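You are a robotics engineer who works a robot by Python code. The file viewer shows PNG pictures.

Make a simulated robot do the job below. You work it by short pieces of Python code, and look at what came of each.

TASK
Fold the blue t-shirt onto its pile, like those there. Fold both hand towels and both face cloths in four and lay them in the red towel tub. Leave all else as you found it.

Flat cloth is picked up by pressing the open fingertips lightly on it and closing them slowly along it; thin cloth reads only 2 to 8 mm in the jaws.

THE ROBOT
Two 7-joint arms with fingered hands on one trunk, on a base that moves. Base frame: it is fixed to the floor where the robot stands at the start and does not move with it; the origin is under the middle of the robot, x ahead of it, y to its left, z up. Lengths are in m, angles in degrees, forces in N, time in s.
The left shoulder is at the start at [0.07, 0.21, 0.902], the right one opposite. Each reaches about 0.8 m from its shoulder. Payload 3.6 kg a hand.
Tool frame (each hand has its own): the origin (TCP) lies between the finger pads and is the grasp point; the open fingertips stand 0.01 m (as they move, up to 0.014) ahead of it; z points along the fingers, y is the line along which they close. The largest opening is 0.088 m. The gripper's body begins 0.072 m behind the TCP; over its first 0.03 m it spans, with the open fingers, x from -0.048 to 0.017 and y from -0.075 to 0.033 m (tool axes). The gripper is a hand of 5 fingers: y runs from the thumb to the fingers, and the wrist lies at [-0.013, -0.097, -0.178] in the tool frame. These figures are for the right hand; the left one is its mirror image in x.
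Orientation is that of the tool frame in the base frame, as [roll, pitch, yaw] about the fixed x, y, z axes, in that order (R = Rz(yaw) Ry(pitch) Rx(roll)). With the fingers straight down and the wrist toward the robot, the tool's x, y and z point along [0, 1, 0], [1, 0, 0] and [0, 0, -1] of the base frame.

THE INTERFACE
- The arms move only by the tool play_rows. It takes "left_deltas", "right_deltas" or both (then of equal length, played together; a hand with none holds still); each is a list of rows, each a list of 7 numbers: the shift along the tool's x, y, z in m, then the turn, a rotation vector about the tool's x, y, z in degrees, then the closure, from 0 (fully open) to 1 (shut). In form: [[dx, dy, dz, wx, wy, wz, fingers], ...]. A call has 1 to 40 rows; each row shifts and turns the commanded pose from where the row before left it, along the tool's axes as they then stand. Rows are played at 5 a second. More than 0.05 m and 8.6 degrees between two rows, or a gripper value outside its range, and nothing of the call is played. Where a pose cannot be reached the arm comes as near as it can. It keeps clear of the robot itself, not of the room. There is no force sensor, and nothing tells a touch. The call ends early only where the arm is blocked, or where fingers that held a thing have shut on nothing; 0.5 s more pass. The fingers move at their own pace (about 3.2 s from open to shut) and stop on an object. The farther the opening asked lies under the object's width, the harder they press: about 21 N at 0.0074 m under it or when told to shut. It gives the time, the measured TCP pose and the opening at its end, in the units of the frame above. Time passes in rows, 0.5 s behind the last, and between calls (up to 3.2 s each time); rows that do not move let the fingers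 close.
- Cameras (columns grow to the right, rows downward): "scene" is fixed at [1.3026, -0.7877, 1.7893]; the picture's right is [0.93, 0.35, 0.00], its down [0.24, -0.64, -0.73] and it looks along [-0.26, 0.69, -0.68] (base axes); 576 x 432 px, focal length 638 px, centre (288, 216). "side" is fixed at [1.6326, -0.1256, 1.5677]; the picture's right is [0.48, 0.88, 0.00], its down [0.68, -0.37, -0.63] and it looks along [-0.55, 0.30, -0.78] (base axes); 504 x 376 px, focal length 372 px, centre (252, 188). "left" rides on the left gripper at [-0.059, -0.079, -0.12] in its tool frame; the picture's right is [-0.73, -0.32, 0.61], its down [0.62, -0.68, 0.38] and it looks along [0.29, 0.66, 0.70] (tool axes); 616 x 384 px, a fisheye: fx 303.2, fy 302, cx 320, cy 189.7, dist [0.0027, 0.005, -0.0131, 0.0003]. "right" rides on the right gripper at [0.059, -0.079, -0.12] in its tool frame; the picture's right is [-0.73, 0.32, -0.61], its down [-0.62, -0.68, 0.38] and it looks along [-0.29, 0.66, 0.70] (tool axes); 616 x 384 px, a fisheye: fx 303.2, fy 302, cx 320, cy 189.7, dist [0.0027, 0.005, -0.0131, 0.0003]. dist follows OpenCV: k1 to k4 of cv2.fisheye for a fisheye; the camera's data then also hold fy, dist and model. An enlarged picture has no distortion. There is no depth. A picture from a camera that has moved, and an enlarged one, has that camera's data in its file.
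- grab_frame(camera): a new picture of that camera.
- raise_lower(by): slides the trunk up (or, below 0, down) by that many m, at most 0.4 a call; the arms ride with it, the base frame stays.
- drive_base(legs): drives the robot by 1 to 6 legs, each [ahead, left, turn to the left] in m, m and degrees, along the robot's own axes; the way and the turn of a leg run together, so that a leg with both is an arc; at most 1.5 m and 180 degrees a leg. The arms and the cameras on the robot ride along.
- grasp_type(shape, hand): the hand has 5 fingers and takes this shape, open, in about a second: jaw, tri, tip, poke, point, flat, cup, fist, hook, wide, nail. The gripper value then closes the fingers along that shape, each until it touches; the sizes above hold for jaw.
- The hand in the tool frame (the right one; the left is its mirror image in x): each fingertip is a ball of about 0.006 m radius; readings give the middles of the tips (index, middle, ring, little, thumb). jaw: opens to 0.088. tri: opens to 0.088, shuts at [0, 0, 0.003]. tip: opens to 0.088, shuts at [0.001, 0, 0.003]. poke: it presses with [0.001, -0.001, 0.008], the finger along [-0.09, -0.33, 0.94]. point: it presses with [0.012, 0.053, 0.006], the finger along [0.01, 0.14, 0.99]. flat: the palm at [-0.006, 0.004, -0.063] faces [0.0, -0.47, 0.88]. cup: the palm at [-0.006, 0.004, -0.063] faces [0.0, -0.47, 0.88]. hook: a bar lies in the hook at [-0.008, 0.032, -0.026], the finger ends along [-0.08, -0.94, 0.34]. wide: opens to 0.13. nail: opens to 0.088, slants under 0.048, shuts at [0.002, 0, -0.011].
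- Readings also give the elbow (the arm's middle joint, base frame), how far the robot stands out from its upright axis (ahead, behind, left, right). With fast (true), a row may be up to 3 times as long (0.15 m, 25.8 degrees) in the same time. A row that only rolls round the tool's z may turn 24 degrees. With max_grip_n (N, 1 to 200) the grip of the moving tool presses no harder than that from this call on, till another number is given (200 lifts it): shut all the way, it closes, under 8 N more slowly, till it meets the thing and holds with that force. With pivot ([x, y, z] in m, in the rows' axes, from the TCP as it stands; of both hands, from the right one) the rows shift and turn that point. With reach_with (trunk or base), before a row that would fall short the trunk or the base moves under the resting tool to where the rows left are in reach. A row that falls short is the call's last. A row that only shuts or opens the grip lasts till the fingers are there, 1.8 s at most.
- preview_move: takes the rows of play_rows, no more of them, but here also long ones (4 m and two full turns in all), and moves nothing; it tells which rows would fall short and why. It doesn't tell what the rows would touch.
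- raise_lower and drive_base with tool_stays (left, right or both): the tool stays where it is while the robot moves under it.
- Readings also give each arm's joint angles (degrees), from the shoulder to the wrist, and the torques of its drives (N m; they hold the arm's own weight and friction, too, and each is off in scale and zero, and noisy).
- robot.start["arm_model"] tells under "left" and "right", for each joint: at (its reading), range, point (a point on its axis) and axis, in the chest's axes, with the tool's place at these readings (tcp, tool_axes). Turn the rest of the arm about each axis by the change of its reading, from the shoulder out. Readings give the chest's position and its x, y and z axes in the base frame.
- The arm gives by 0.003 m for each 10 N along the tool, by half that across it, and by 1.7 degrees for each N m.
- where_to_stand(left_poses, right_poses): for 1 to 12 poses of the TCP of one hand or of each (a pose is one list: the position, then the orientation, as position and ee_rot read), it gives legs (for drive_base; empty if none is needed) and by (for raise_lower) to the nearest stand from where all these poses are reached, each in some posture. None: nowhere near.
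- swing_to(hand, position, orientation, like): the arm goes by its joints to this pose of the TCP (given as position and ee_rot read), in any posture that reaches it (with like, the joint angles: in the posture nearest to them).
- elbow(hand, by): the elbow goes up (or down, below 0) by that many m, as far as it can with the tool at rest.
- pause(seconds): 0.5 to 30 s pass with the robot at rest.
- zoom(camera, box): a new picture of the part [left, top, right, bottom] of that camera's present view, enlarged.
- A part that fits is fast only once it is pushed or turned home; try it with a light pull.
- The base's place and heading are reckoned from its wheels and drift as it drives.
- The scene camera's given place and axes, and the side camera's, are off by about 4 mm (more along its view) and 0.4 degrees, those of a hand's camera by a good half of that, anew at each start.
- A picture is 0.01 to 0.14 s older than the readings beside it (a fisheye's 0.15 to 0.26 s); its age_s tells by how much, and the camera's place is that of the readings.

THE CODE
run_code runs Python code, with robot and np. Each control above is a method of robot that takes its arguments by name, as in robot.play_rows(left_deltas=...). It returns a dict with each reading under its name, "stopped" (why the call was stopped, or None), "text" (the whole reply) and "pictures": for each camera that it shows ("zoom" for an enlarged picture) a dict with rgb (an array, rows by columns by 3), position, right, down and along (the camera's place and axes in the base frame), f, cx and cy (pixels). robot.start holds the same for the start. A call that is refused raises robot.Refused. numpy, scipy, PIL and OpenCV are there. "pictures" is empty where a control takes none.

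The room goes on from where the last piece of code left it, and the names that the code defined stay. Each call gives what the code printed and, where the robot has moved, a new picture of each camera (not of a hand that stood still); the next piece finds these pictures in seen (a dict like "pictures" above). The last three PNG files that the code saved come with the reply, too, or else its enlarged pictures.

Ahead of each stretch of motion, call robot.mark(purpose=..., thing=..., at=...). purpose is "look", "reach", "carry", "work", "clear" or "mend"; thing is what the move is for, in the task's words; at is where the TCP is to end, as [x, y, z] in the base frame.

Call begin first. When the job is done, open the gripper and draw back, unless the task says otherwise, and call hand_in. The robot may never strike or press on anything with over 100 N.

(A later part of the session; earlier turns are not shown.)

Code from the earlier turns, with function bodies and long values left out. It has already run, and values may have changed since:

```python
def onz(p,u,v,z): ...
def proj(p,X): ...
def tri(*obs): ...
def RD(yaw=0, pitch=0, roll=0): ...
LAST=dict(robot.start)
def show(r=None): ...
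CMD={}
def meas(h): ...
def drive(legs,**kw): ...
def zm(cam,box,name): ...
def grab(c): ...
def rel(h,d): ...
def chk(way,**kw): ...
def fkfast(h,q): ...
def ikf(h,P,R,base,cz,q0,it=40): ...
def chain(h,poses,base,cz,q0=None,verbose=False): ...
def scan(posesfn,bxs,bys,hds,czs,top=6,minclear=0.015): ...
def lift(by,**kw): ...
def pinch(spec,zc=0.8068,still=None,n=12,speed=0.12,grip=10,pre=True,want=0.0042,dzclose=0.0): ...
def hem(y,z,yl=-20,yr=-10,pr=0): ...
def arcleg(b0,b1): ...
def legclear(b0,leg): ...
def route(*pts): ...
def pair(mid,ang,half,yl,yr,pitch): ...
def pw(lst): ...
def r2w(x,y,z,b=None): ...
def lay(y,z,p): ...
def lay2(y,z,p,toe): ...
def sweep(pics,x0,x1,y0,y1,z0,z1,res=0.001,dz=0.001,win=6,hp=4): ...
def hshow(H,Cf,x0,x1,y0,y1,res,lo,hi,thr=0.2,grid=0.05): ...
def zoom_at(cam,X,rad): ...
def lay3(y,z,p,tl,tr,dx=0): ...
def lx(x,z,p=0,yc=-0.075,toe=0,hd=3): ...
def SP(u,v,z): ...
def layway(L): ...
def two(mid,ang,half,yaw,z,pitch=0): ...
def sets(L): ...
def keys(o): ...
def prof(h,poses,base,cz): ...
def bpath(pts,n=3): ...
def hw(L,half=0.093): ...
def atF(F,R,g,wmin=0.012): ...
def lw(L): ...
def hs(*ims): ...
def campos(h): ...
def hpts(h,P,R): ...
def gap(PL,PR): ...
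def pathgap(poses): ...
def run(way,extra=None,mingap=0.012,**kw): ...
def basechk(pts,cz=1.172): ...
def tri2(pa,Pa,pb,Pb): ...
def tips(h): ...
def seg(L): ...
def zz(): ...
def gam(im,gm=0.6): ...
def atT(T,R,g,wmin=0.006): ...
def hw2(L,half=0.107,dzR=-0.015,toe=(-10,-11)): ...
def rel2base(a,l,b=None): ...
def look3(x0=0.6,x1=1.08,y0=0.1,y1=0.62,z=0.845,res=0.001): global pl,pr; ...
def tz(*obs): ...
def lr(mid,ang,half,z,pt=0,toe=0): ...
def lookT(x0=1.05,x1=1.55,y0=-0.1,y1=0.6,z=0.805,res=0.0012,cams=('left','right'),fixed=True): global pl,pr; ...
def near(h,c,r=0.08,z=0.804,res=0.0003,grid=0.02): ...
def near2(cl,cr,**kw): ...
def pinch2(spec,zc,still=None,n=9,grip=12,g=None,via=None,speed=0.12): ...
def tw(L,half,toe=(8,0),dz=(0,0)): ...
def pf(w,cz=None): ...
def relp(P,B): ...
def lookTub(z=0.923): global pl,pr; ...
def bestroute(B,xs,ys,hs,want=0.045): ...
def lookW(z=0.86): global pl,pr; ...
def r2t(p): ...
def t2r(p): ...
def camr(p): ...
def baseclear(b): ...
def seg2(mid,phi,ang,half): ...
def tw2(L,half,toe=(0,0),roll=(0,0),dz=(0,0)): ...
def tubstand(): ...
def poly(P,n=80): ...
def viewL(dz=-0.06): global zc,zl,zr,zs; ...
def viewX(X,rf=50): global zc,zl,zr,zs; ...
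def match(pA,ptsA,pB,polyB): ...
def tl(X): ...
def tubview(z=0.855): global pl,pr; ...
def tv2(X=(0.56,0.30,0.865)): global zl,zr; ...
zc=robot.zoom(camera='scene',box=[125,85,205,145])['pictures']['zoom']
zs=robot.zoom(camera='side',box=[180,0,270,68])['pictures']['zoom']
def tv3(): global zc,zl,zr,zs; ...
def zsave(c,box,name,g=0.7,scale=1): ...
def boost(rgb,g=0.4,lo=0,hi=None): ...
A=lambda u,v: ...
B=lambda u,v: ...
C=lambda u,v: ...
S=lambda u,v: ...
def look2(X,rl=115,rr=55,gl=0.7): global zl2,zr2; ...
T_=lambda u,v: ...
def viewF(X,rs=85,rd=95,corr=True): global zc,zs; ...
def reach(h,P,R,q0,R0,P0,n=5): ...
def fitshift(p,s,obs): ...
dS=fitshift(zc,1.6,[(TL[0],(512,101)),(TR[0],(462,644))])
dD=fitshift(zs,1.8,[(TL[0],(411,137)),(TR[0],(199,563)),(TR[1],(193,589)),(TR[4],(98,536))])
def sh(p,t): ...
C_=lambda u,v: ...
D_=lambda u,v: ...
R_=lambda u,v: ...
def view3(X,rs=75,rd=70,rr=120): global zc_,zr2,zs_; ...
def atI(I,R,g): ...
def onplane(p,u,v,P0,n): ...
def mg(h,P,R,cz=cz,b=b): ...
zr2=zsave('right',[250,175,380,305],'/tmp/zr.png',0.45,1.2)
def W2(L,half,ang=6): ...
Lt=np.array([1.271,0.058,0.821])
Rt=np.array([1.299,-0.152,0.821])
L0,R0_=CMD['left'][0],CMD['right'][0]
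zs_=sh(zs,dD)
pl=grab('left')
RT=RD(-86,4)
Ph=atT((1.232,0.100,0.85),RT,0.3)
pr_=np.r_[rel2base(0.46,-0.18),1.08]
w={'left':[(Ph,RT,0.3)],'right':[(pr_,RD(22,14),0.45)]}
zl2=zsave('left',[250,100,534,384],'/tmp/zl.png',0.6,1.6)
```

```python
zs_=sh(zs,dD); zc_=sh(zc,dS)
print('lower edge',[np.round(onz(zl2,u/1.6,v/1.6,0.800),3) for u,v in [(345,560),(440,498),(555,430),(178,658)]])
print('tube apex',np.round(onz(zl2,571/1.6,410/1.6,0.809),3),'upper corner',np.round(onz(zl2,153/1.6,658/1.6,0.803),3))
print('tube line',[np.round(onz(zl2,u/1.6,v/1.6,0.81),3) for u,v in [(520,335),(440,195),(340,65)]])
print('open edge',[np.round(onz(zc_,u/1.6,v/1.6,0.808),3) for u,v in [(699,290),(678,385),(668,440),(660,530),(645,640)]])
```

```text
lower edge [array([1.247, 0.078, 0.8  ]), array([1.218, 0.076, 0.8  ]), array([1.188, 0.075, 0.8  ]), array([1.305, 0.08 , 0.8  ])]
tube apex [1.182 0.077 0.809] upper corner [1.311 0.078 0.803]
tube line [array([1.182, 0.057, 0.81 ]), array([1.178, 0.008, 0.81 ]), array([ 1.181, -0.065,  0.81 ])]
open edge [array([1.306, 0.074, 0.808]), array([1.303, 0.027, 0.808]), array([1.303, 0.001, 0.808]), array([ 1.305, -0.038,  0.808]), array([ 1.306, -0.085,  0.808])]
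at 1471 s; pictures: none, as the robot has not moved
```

```python
RT=RD(-88,3.5); g=0.42
Pp=atT((1.242,0.0895,0.8052),RT,g); print(Pp)
robot.mark(purpose='reach',thing='purple face cloth',at=[1.242,0.078,0.810])
pinch2({'left':(Pp[:2],RT)},float(Pp[2]),still={'left':-1},n=11,grip=10,g=g,speed=0.08)
show(); print(tips('left'))
zl2=zsave('left',[250,130,480,360],'/tmp/zl.png',0.55,1.6)
viewF(np.array([1.245,0.05,0.81]),rs=45,rd=42)
```

```text
[1.2431 0.0582 0.8101]
t 1473.4 err mm {'left': [0.4, -0.3, -0.5]} w 0.0511 0.0507
t 1474.4 err mm {'left': [-0.1, -0.0, 2.4]} w 0.0511 0.0507
press {'left': array([-0.1,  0.7,  6.1])}
t 1477.1 err mm {'left': [0.0, -1.1, 2.8]} w 0.016 0.0507
closed {'left': array([ 0.7, -2.1,  7.2])}
left [1.2424, 0.0776, 0.8129] [[-0.0039, 0.0131, 0.0032], [0.0089, 0.0133, 0.0019], [0.0228, 0.0099, 0.0005], [0.0353, 0.0112, -0.0103], [-0.0022, -0.0069, -0.0003]]
left [1.2424, 0.0776, 0.8129] [176.2, -0.3, 2.0] w 0.016 q [68.8, 26.6, -86.7, 49.8, 122.5, -66.8, -89.9] elb [0.972, 0.225, 1.075]
right [1.1847, -0.2435, 1.0799] [166.1, 0.2, 112.3] w 0.0507 q [124.4, 65.7, -114.8, 139.3, -124.3, 62.2, -106.9] elb [0.985, -0.588, 1.252]
base [0.6998, -0.1501, 10.6] chest [0.7012, -0.1547, 1.1768] t 1477.1 stopped None
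[[1.239  0.0642 0.8106]
 [1.2518 0.0645 0.8119]
 [1.2655 0.0685 0.8132]
 [1.278  0.0683 0.8241]
 [1.24   0.0844 0.8127]]
left (985, 985)
scene (921, 691)
side (907, 676)
at 1477 s; pictures: scene, left, side, zl.png, zs.png, zd.png
```

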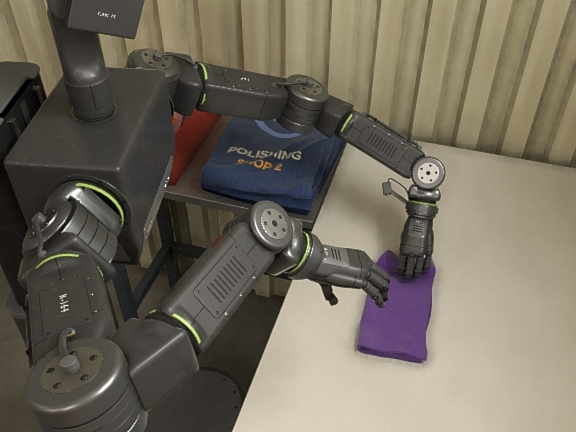

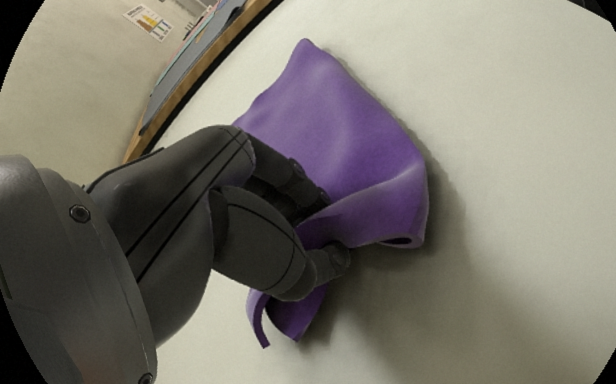

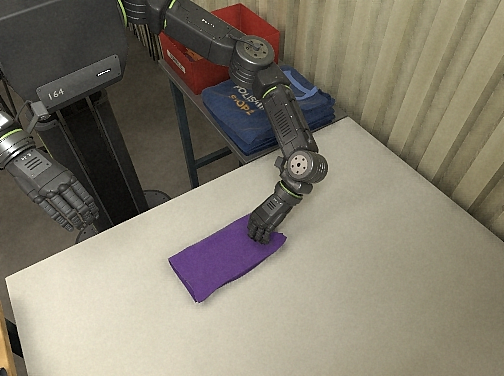

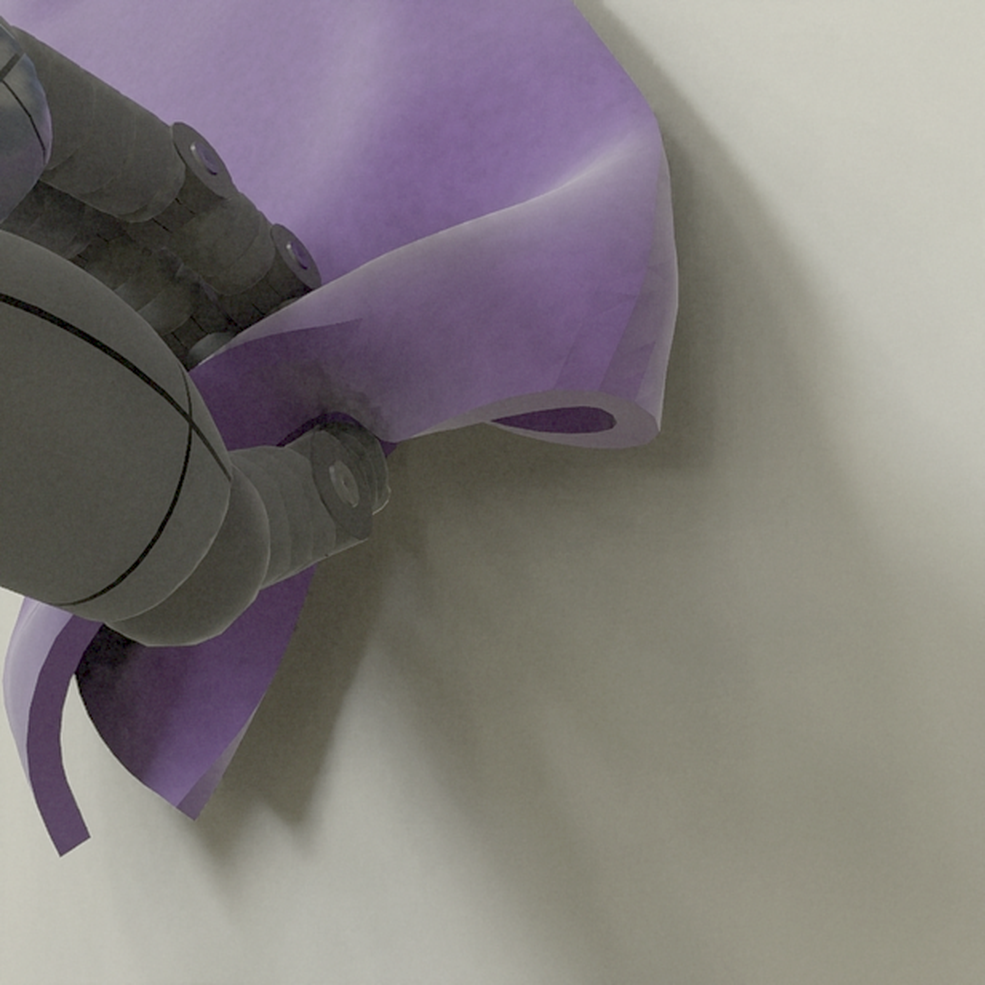

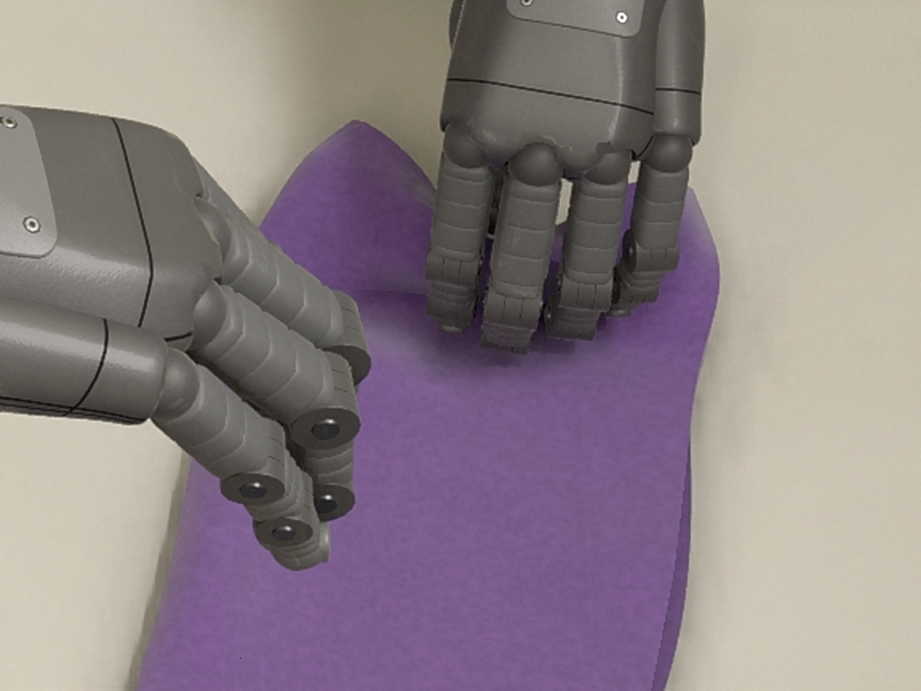

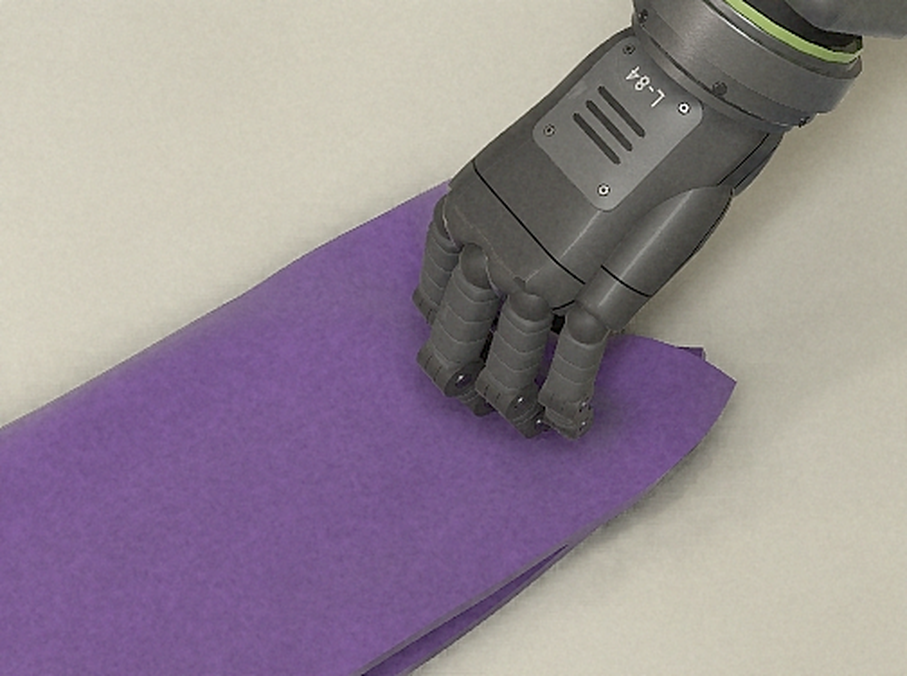

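```python
robot.mark(purpose='carry',thing='purple face cloth',at=[1.235,0.03,1.10])
w={'left':[(np.array([1.242,0.068,0.88]),RD(-88,3),1.0),(np.array([1.242,0.025,0.97]),RD(-86,3),1.0),(np.array([1.24,-0.01,1.05]),RD(-72,5),1.0),(np.array([1.225,0.045,1.12]),RD(0,8),1.0)]}
pf(w); ok,rows,poses=chk(w,speed=0.10,rspeed=30); print(ok,min(pathgap(poses)))
run(w,speed=0.10,rspeed=30)
show(); print(LAST['left_fingertips'])
view3(np.array([1.225,0.045,1.0]),rs=95,rd=85,rr=130)
```

```text
{'left': [17, 18, 26, 25]}
True 0.176
t 1483.1 err mm {'left': [-0.6, 0.4, -0.5]} w 0.0082 0.0507
left [1.2244, 0.0454, 1.1195] [172.2, 0.0, 90.1] w 0.0082 q [120.3, 40.6, -107.2, 111.0, 71.4, -62.8, 67.5] elb [0.913, 0.282, 1.297]
right [1.1847, -0.2425, 1.0798] [166.2, 0.2, 112.3] w 0.0507 q [124.3, 65.6, -114.9, 139.4, -124.4, 62.2, -106.7] elb [0.985, -0.588, 1.252]
base [0.6998, -0.1501, 10.6] chest [0.7018, -0.1539, 1.1773] t 1483.1 stopped None
[[-0.0053, 0.0101, 0.003], [0.0087, 0.0103, 0.0034], [0.0234, 0.0068, 0.0006], [0.0349, 0.0057, -0.0105], [0.0028, -0.0068, 0.0015]]
scene (921, 691)
side (907, 676)
right (985, 985)
at 1484 s; pictures: scene, left, side, zs.png, zd.png, zr.png
```

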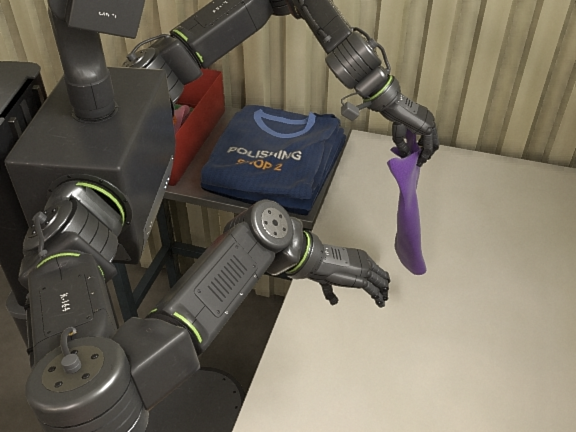

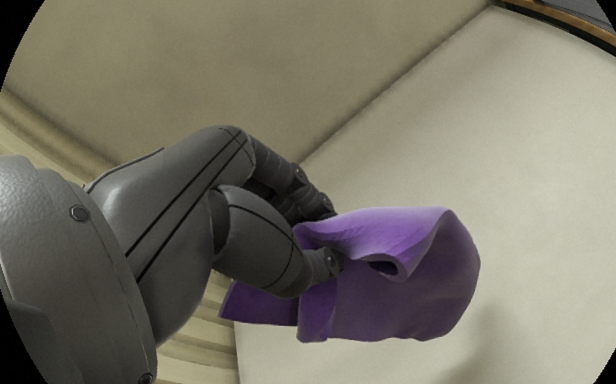

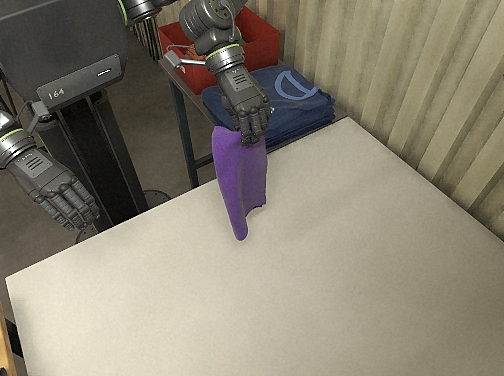

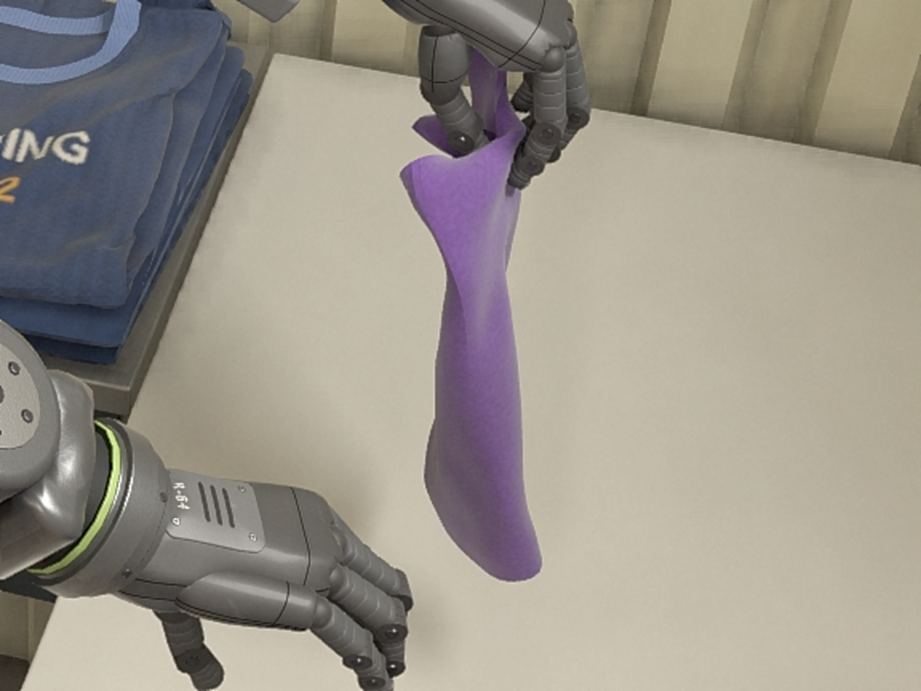

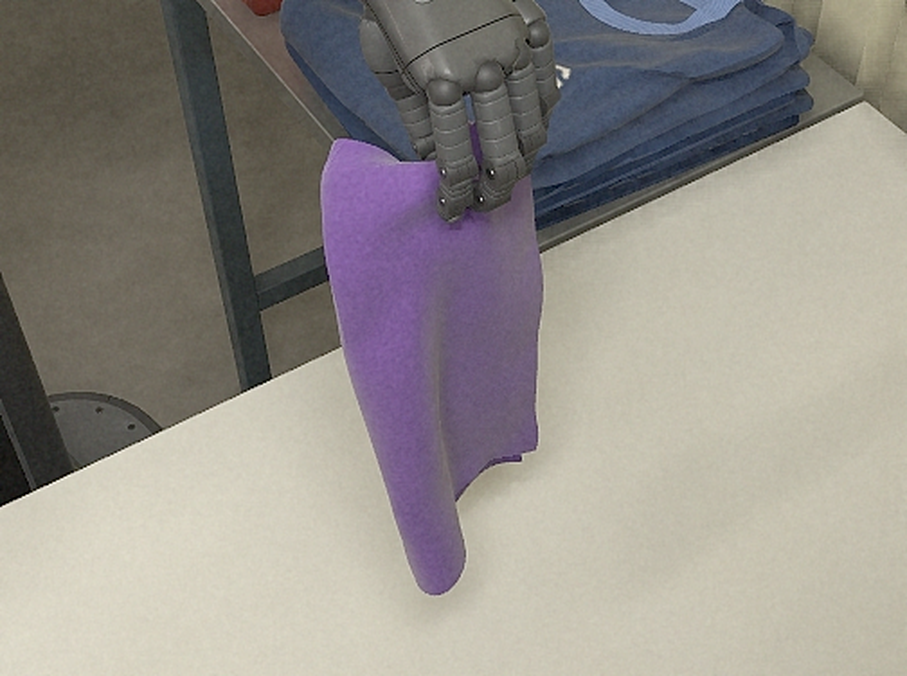

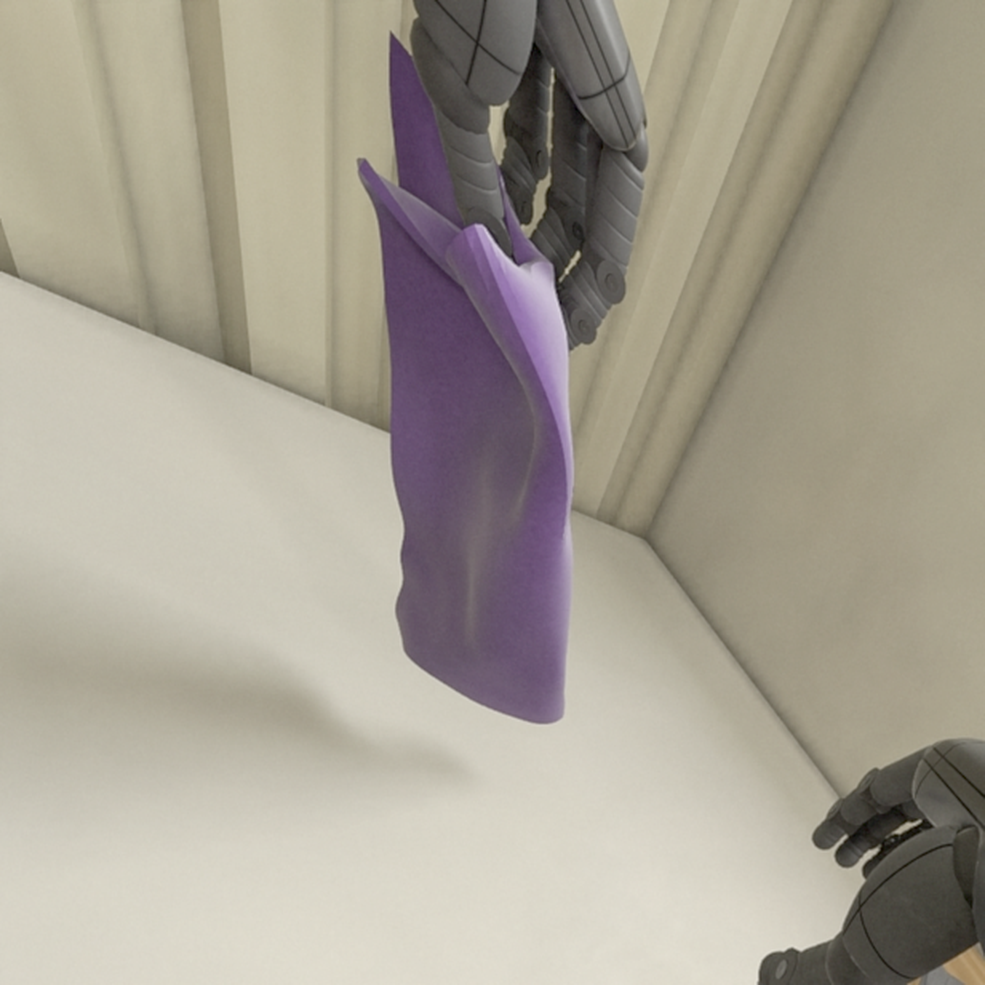

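```python
zl2=zsave('left',[200,170,440,384],'/tmp/zl.png',0.45,1.6)
P=meas('left')[0]
ps=grab('scene'); u=np.array(proj(sh(camr(ps),dS),P))
z5=zsave('scene',[int(u[0]-36),int(u[1]-30),int(u[0]+28),int(u[1]+18)],'/tmp/c.png',0.55,1.5)
for n,obs in {'tube bottom':[C_(520,579),D_(437,595)],'tube bottom r':[R_(553,723),D_(437,595)]}.items():
    X,e=tri(*obs); print(n,np.round(X,3),e)
print(np.round(tri(R_(405,650),D_(521,461))[0],3))
```

```text
left (985, 985)
scene (864, 648)
tube bottom [1.271 0.004 0.881] [0.0023, 0.0023]
tube bottom r [1.277 0.001 0.889] [0.0007, 0.0007]
[1.22  0.094 0.873]
at 1484 s; pictures: zl.png, c.png
```

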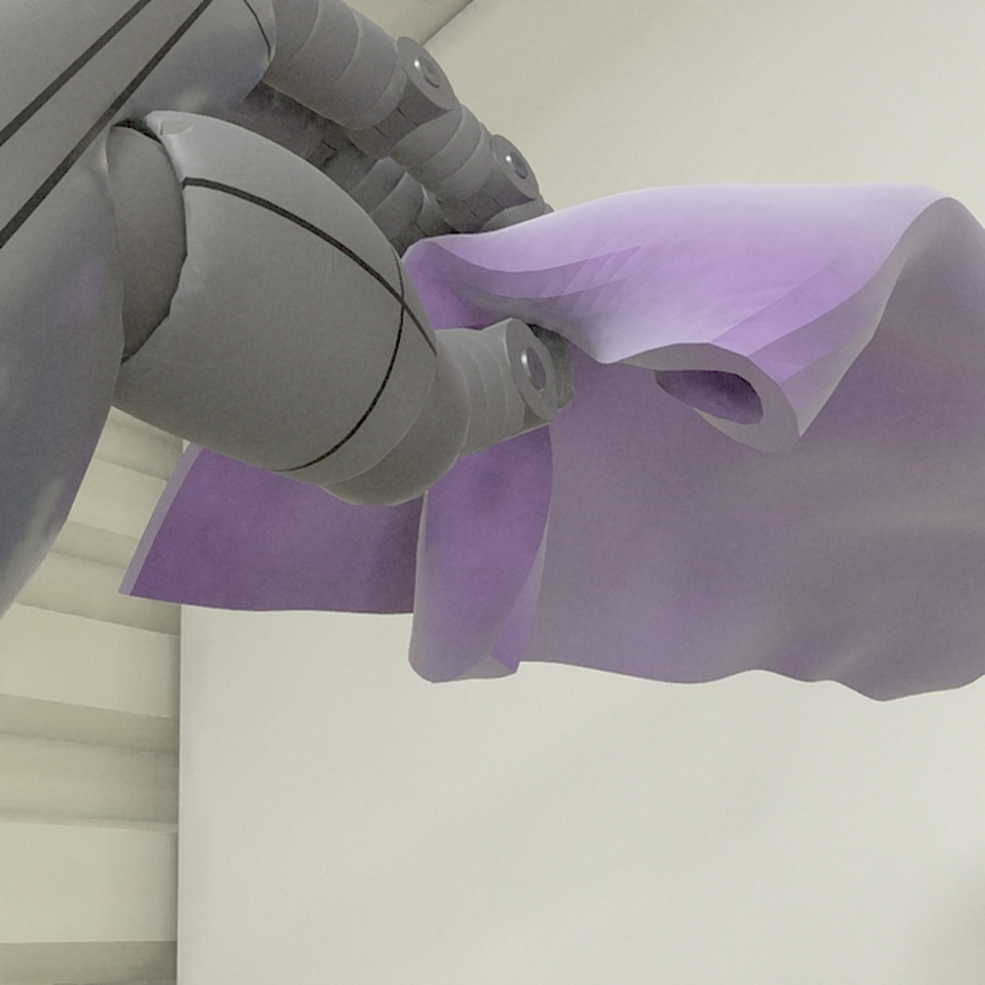

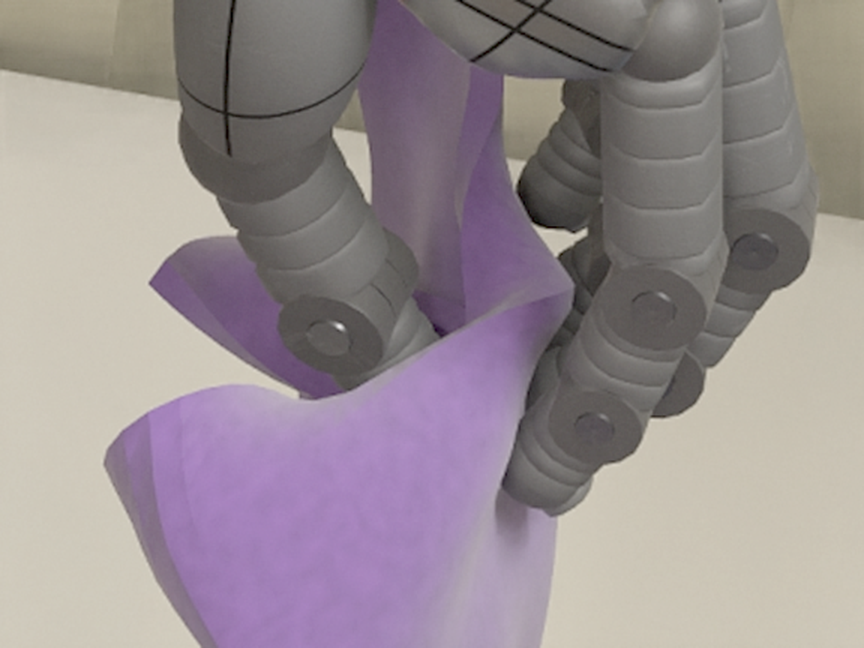

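```python
robot.mark(purpose='carry',thing='purple face cloth',at=[0.55,0.25,1.215])
w={'left':[(np.r_[rel2base(0.535,0.115),1.215],RD(-5,12),1.0)]}
pf(w); run(w,speed=0.12)
legs=route((0.697,-0.283,93.4))
drive(legs)
show(); print(LAST['left_fingertips'])
look2(np.array([0.54,0.30,0.93]),rl=170,rr=120)
```

```text
{'left': [22]}
t 1485.9 err mm {'left': [-0.9, 0.4, -0.3]} w 0.0082 0.0507
leg [-0.116 -0.087 82.8  ] clear 0.063
drive -> [0.7012, -0.2894, 93.7] t 1490.0 stopped None w 0.0074 0.0507
left [0.5408, 0.2389, 1.2144] [168.0, 0.1, 168.8] w 0.0074 q [128.5, 46.0, -101.2, 109.6, 82.5, -65.0, 54.2] elb [0.269, -0.061, 1.318]
right [0.8409, 0.1846, 1.0796] [166.2, 0.2, -164.4] w 0.0507 q [124.4, 65.6, -114.8, 139.3, -124.3, 62.2, -106.8] elb [1.16, -0.054, 1.252]
base [0.7012, -0.2894, 93.7] chest [0.6969, -0.2851, 1.1765] t 1490.0 stopped None
[[-0.0054, 0.008, 0.003], [0.0087, 0.0103, 0.0034], [0.0233, 0.0054, 0.0013], [0.0349, 0.0057, -0.0105], [0.0053, -0.0076, 0.0007]]
left (985, 985)
right (985, 985)
at 1491 s; pictures: scene, right, left, side, zl.png, zr.png
```

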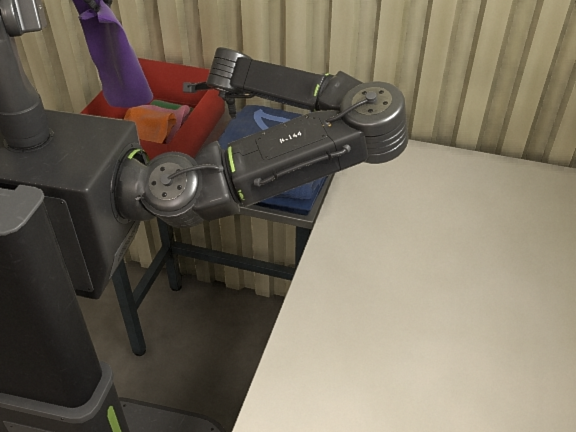

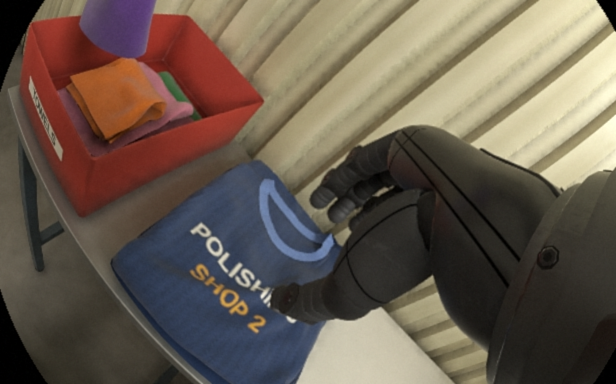

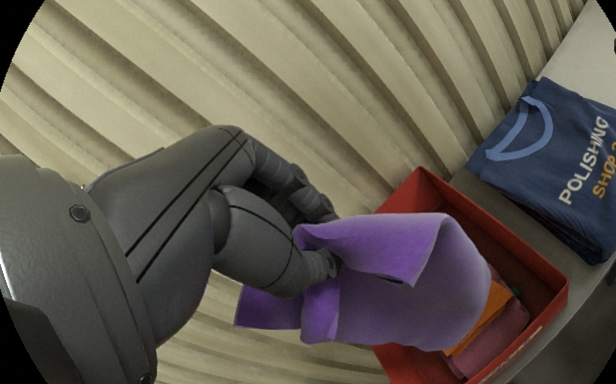

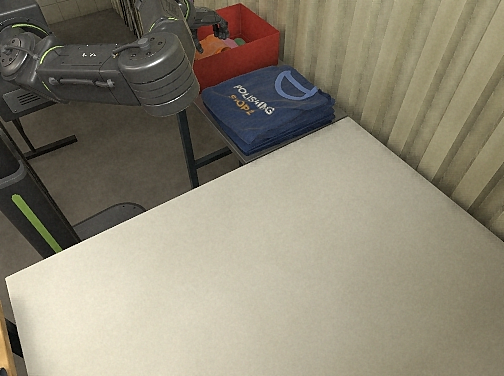

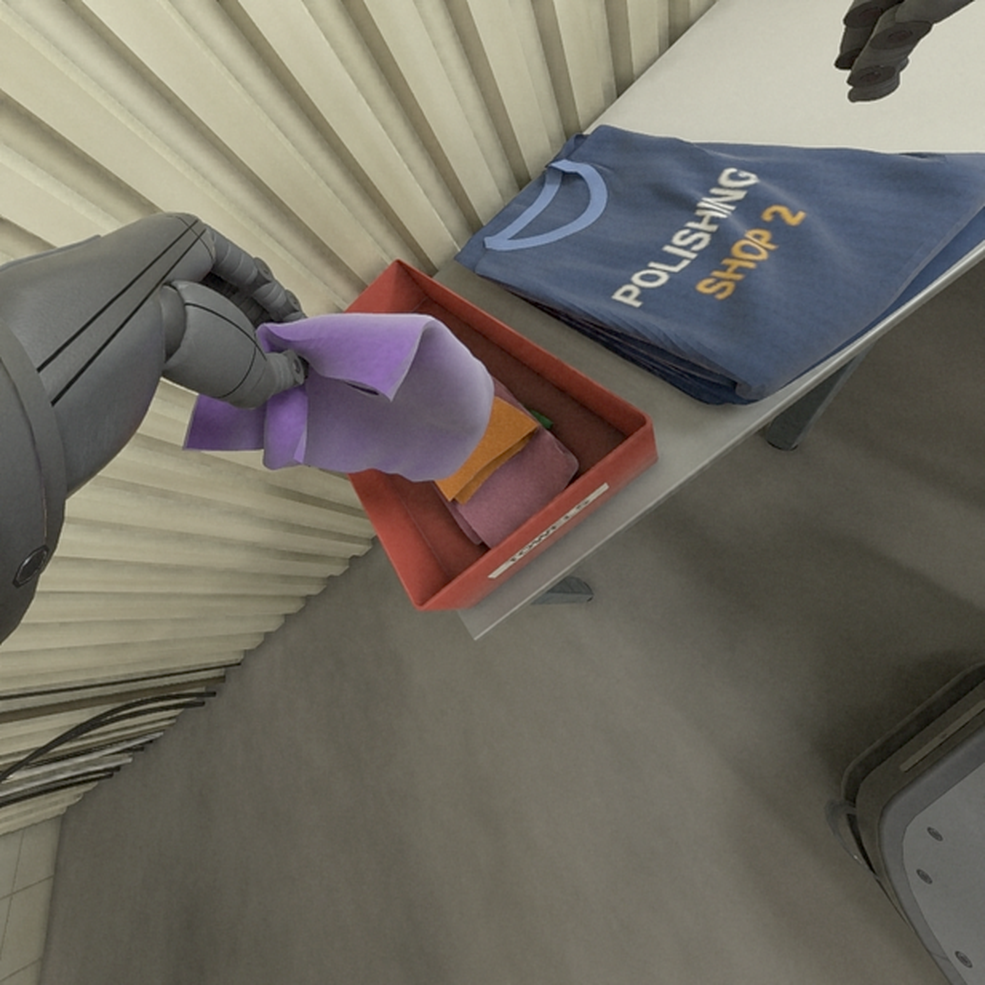

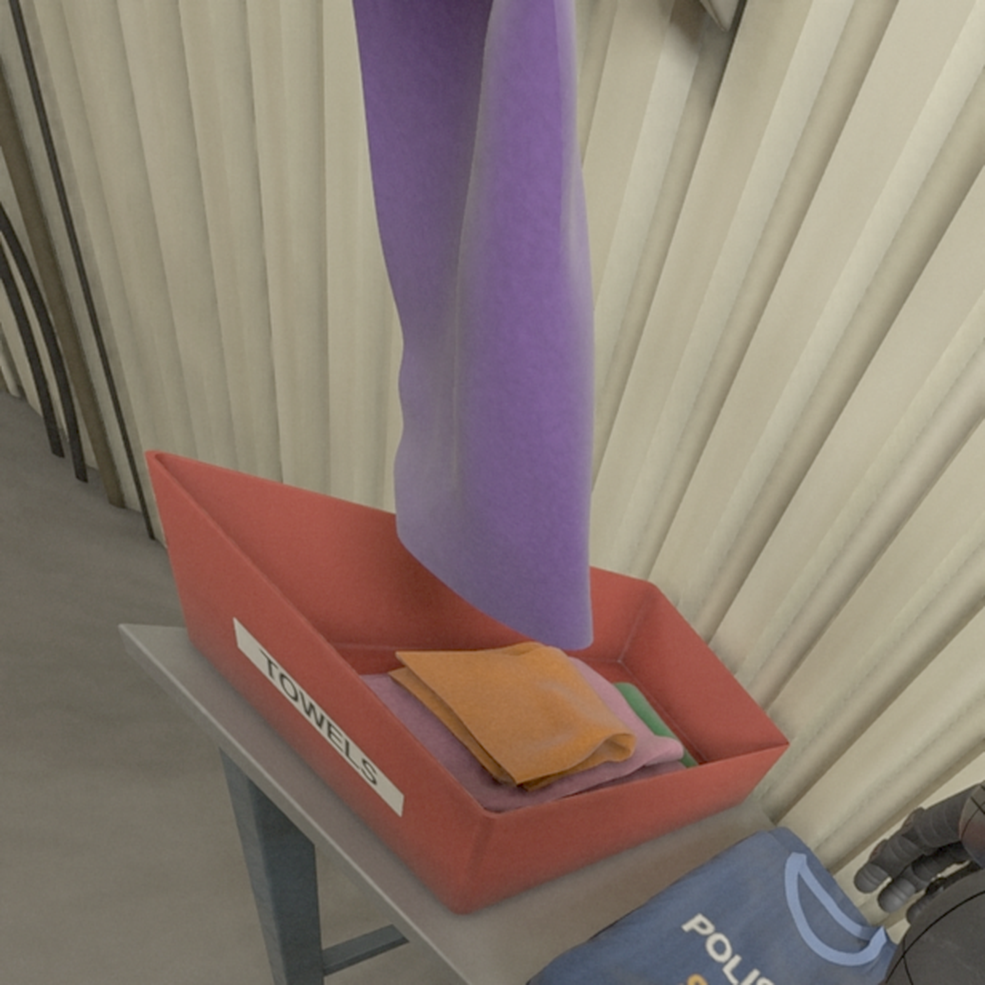

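```python
T_=lambda u,v:(zl2,u/1.6,v/1.6); R_=lambda u,v:(zr2,u/1.6,v/1.6)
for n,obs in {'rim NL':[T_(420,607),R_(150,454)],'rim NR':[T_(650,420),R_(492,815)],'rim FR':[T_(397,261),R_(787,744)],'o NL':[T_(450,501),R_(396,653)],'o NR':[T_(537,426),R_(514,780)]}.items():
    X,e=tri(*obs); print(n,np.round(X,3),e)
print('o far R',np.round(onz(zr2,634/1.6,742/1.6,0.875),3),'o far L',np.round(onz(zr2,535/1.6,644/1.6,0.885),3))
ps=camr(grab('scene')); u=np.array(proj(ps,np.array([0.56,0.28,1.0])))
zc=camr(zsave('scene',[int(u[0]-90),0,int(u[0]+110),150],'/tmp/zs.png',0.7,1.6))
for X in [(0.662,0.199,0.93),(0.405,0.525,0.93)]: print(np.array(proj(zc,np.array(X)))*1.6)
```

```text
rim NL [0.414 0.198 0.928] [0.0014, 0.0014]
rim NR [0.664 0.199 0.93 ] [0.0001, 0.0001]
rim FR [0.662 0.525 0.929] [0.0013, 0.0013]
o NL [0.482 0.26  0.87 ] [0.0007, 0.0007]
o NR [0.607 0.259 0.874] [0.0009, 0.0009]
o far R [0.589 0.379 0.875] o far L [0.477 0.356 0.885]
scene (921, 691)
[553.527  657.1432]
[381.6806 267.6766]
at 1493 s; pictures: zs.png
```

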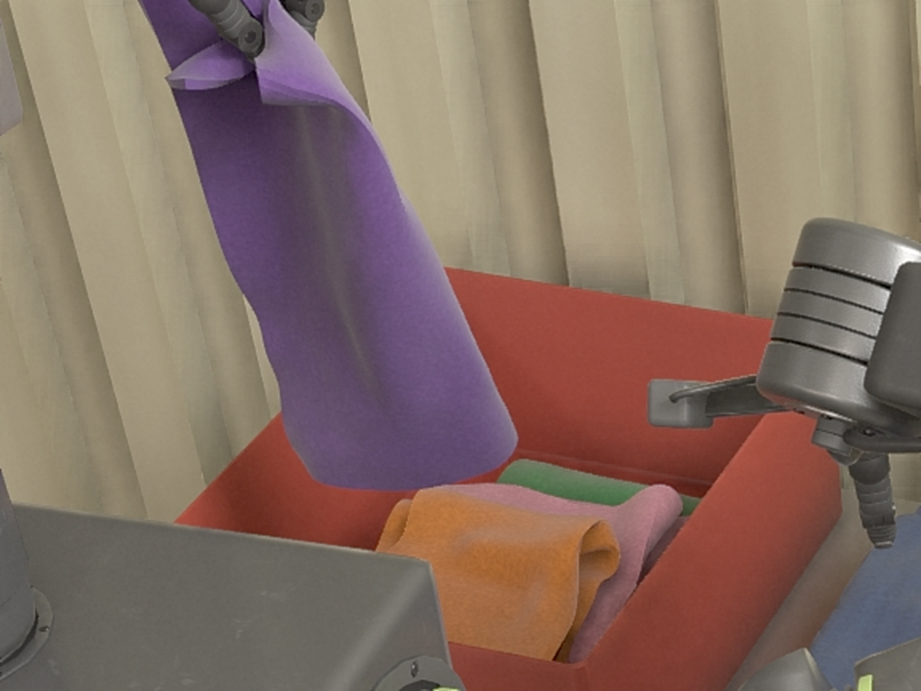

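```python
robot.mark(purpose='carry',thing='purple face cloth',at=[0.545,0.34,1.035])
w={'left':[(np.array([0.543,0.15,1.205]),RD(74,10),1.0),(np.array([0.544,0.122,1.16]),RD(72,8),1.0),(np.array([0.545,0.15,1.112]),RD(74,6),1.0),(np.array([0.545,0.24,1.085]),RD(80,0),1.0),(np.array([0.545,0.34,1.035]),RD(87,-8),1.0)]}
pf(w)
run(w,speed=0.075)
show(); print(LAST['left_fingertips'])
def look3(X,rl=170,rr=85,rs=60):
    global zc
    look2(X,rl=rl,rr=rr)
    ps=camr(grab('scene')); u=np.array(proj(ps,X+[0.02,0.012,0])); v0=max(0,int(u[1]-rs))
    zc=camr(zsave('scene',[int(u[0]-rs*1.33),v0,int(u[0]+rs*1.33),v0+2*rs],'/tmp/zs.png',0.7,1.6))
look3(np.array([0.545,0.27,0.94]))
```

```text
{'left': [18, 10, 12, 24, 24]}
t 1499.7 err mm {'left': [-0.4, 0.1, 0.5]} w 0.0074 0.0507
left [0.5446, 0.3401, 1.0355] [-171.9, 0.1, 177.0] w 0.0074 q [106.8, 26.9, -108.1, 77.4, 86.2, -62.1, 46.5] elb [0.349, 0.035, 1.251]
right [0.8411, 0.1844, 1.0798] [166.2, 0.2, -164.4] w 0.0507 q [124.4, 65.7, -114.8, 139.5, -124.3, 62.3, -106.7] elb [1.161, -0.055, 1.252]
base [0.7012, -0.2893, 93.7] chest [0.6968, -0.2845, 1.1768] t 1499.7 stopped None
[[-0.0053, 0.0088, 0.0024], [0.0087, 0.0103, 0.0034], [0.023, 0.005, -0.0002], [0.0349, 0.0057, -0.0105], [0.0047, -0.0078, 0.0018]]
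left (985, 985)
right (985, 985)
scene (921, 691)
at 1500 s; pictures: scene, left, side, zl.png, zr.png, zs.png
```

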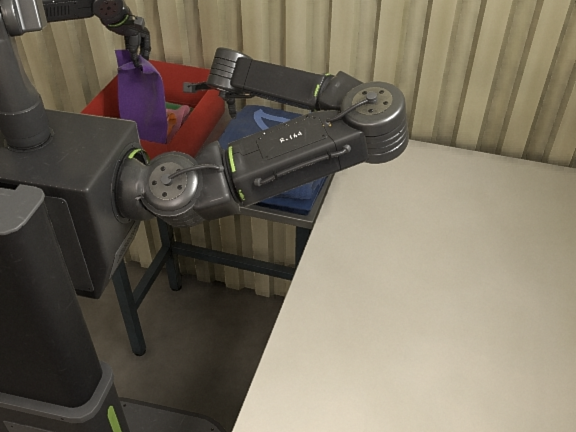

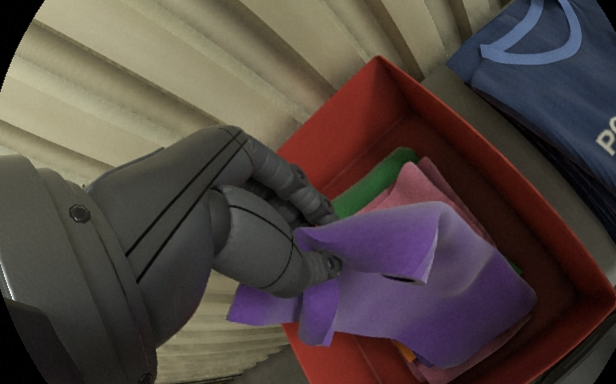

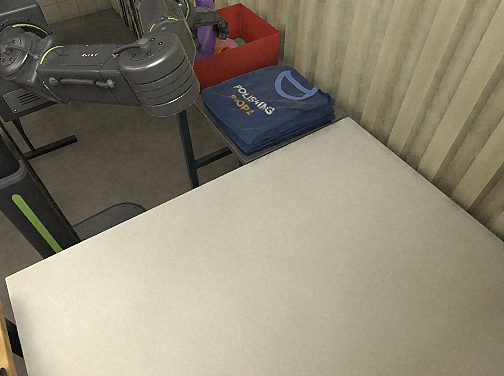

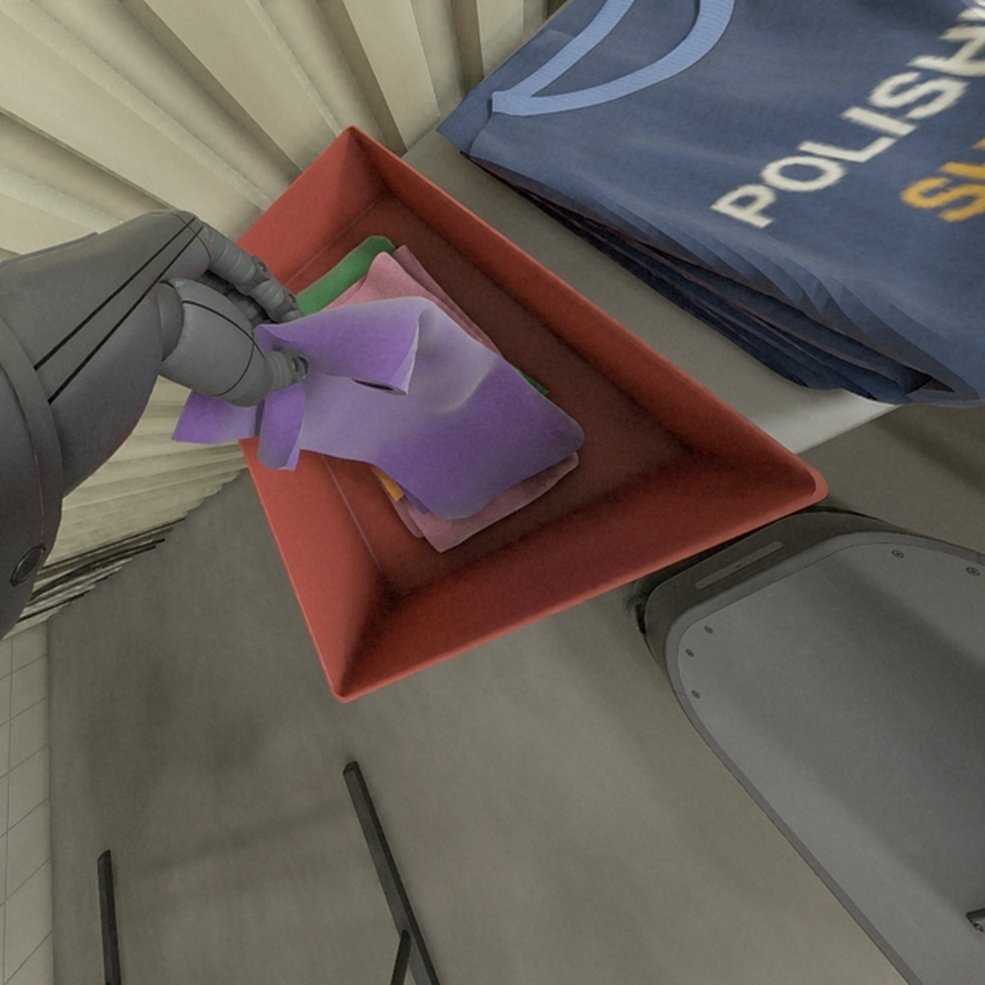

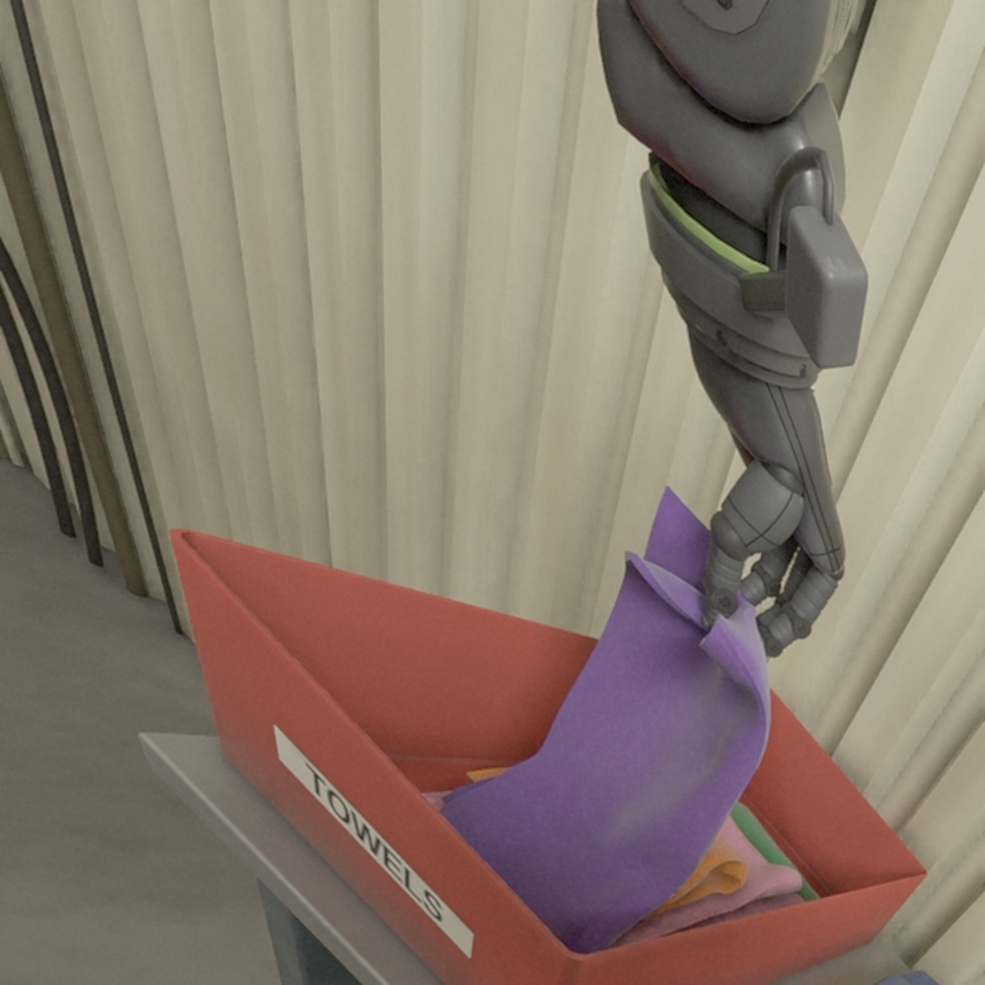

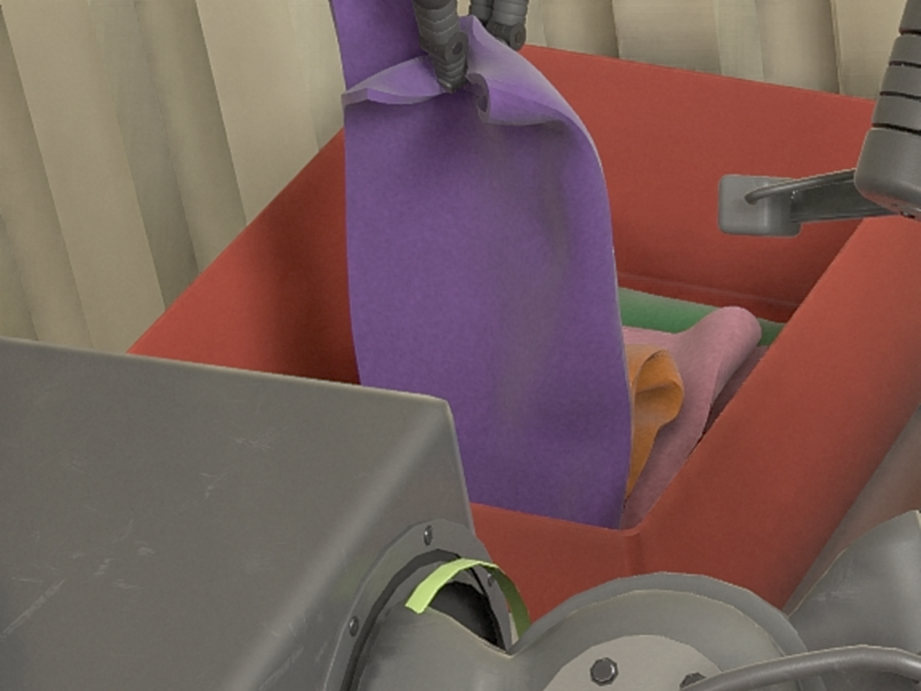

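```python
zl2=zsave('left',[385,225,545,384],'/tmp/zl.png',0.55,1.6)
zr2=zsave('right',[45,45,175,175],'/tmp/zr.png',0.55,1.6)
```

```text
left (985, 985)
right (985, 985)
at 1500 s; pictures: zl.png, zr.png
```

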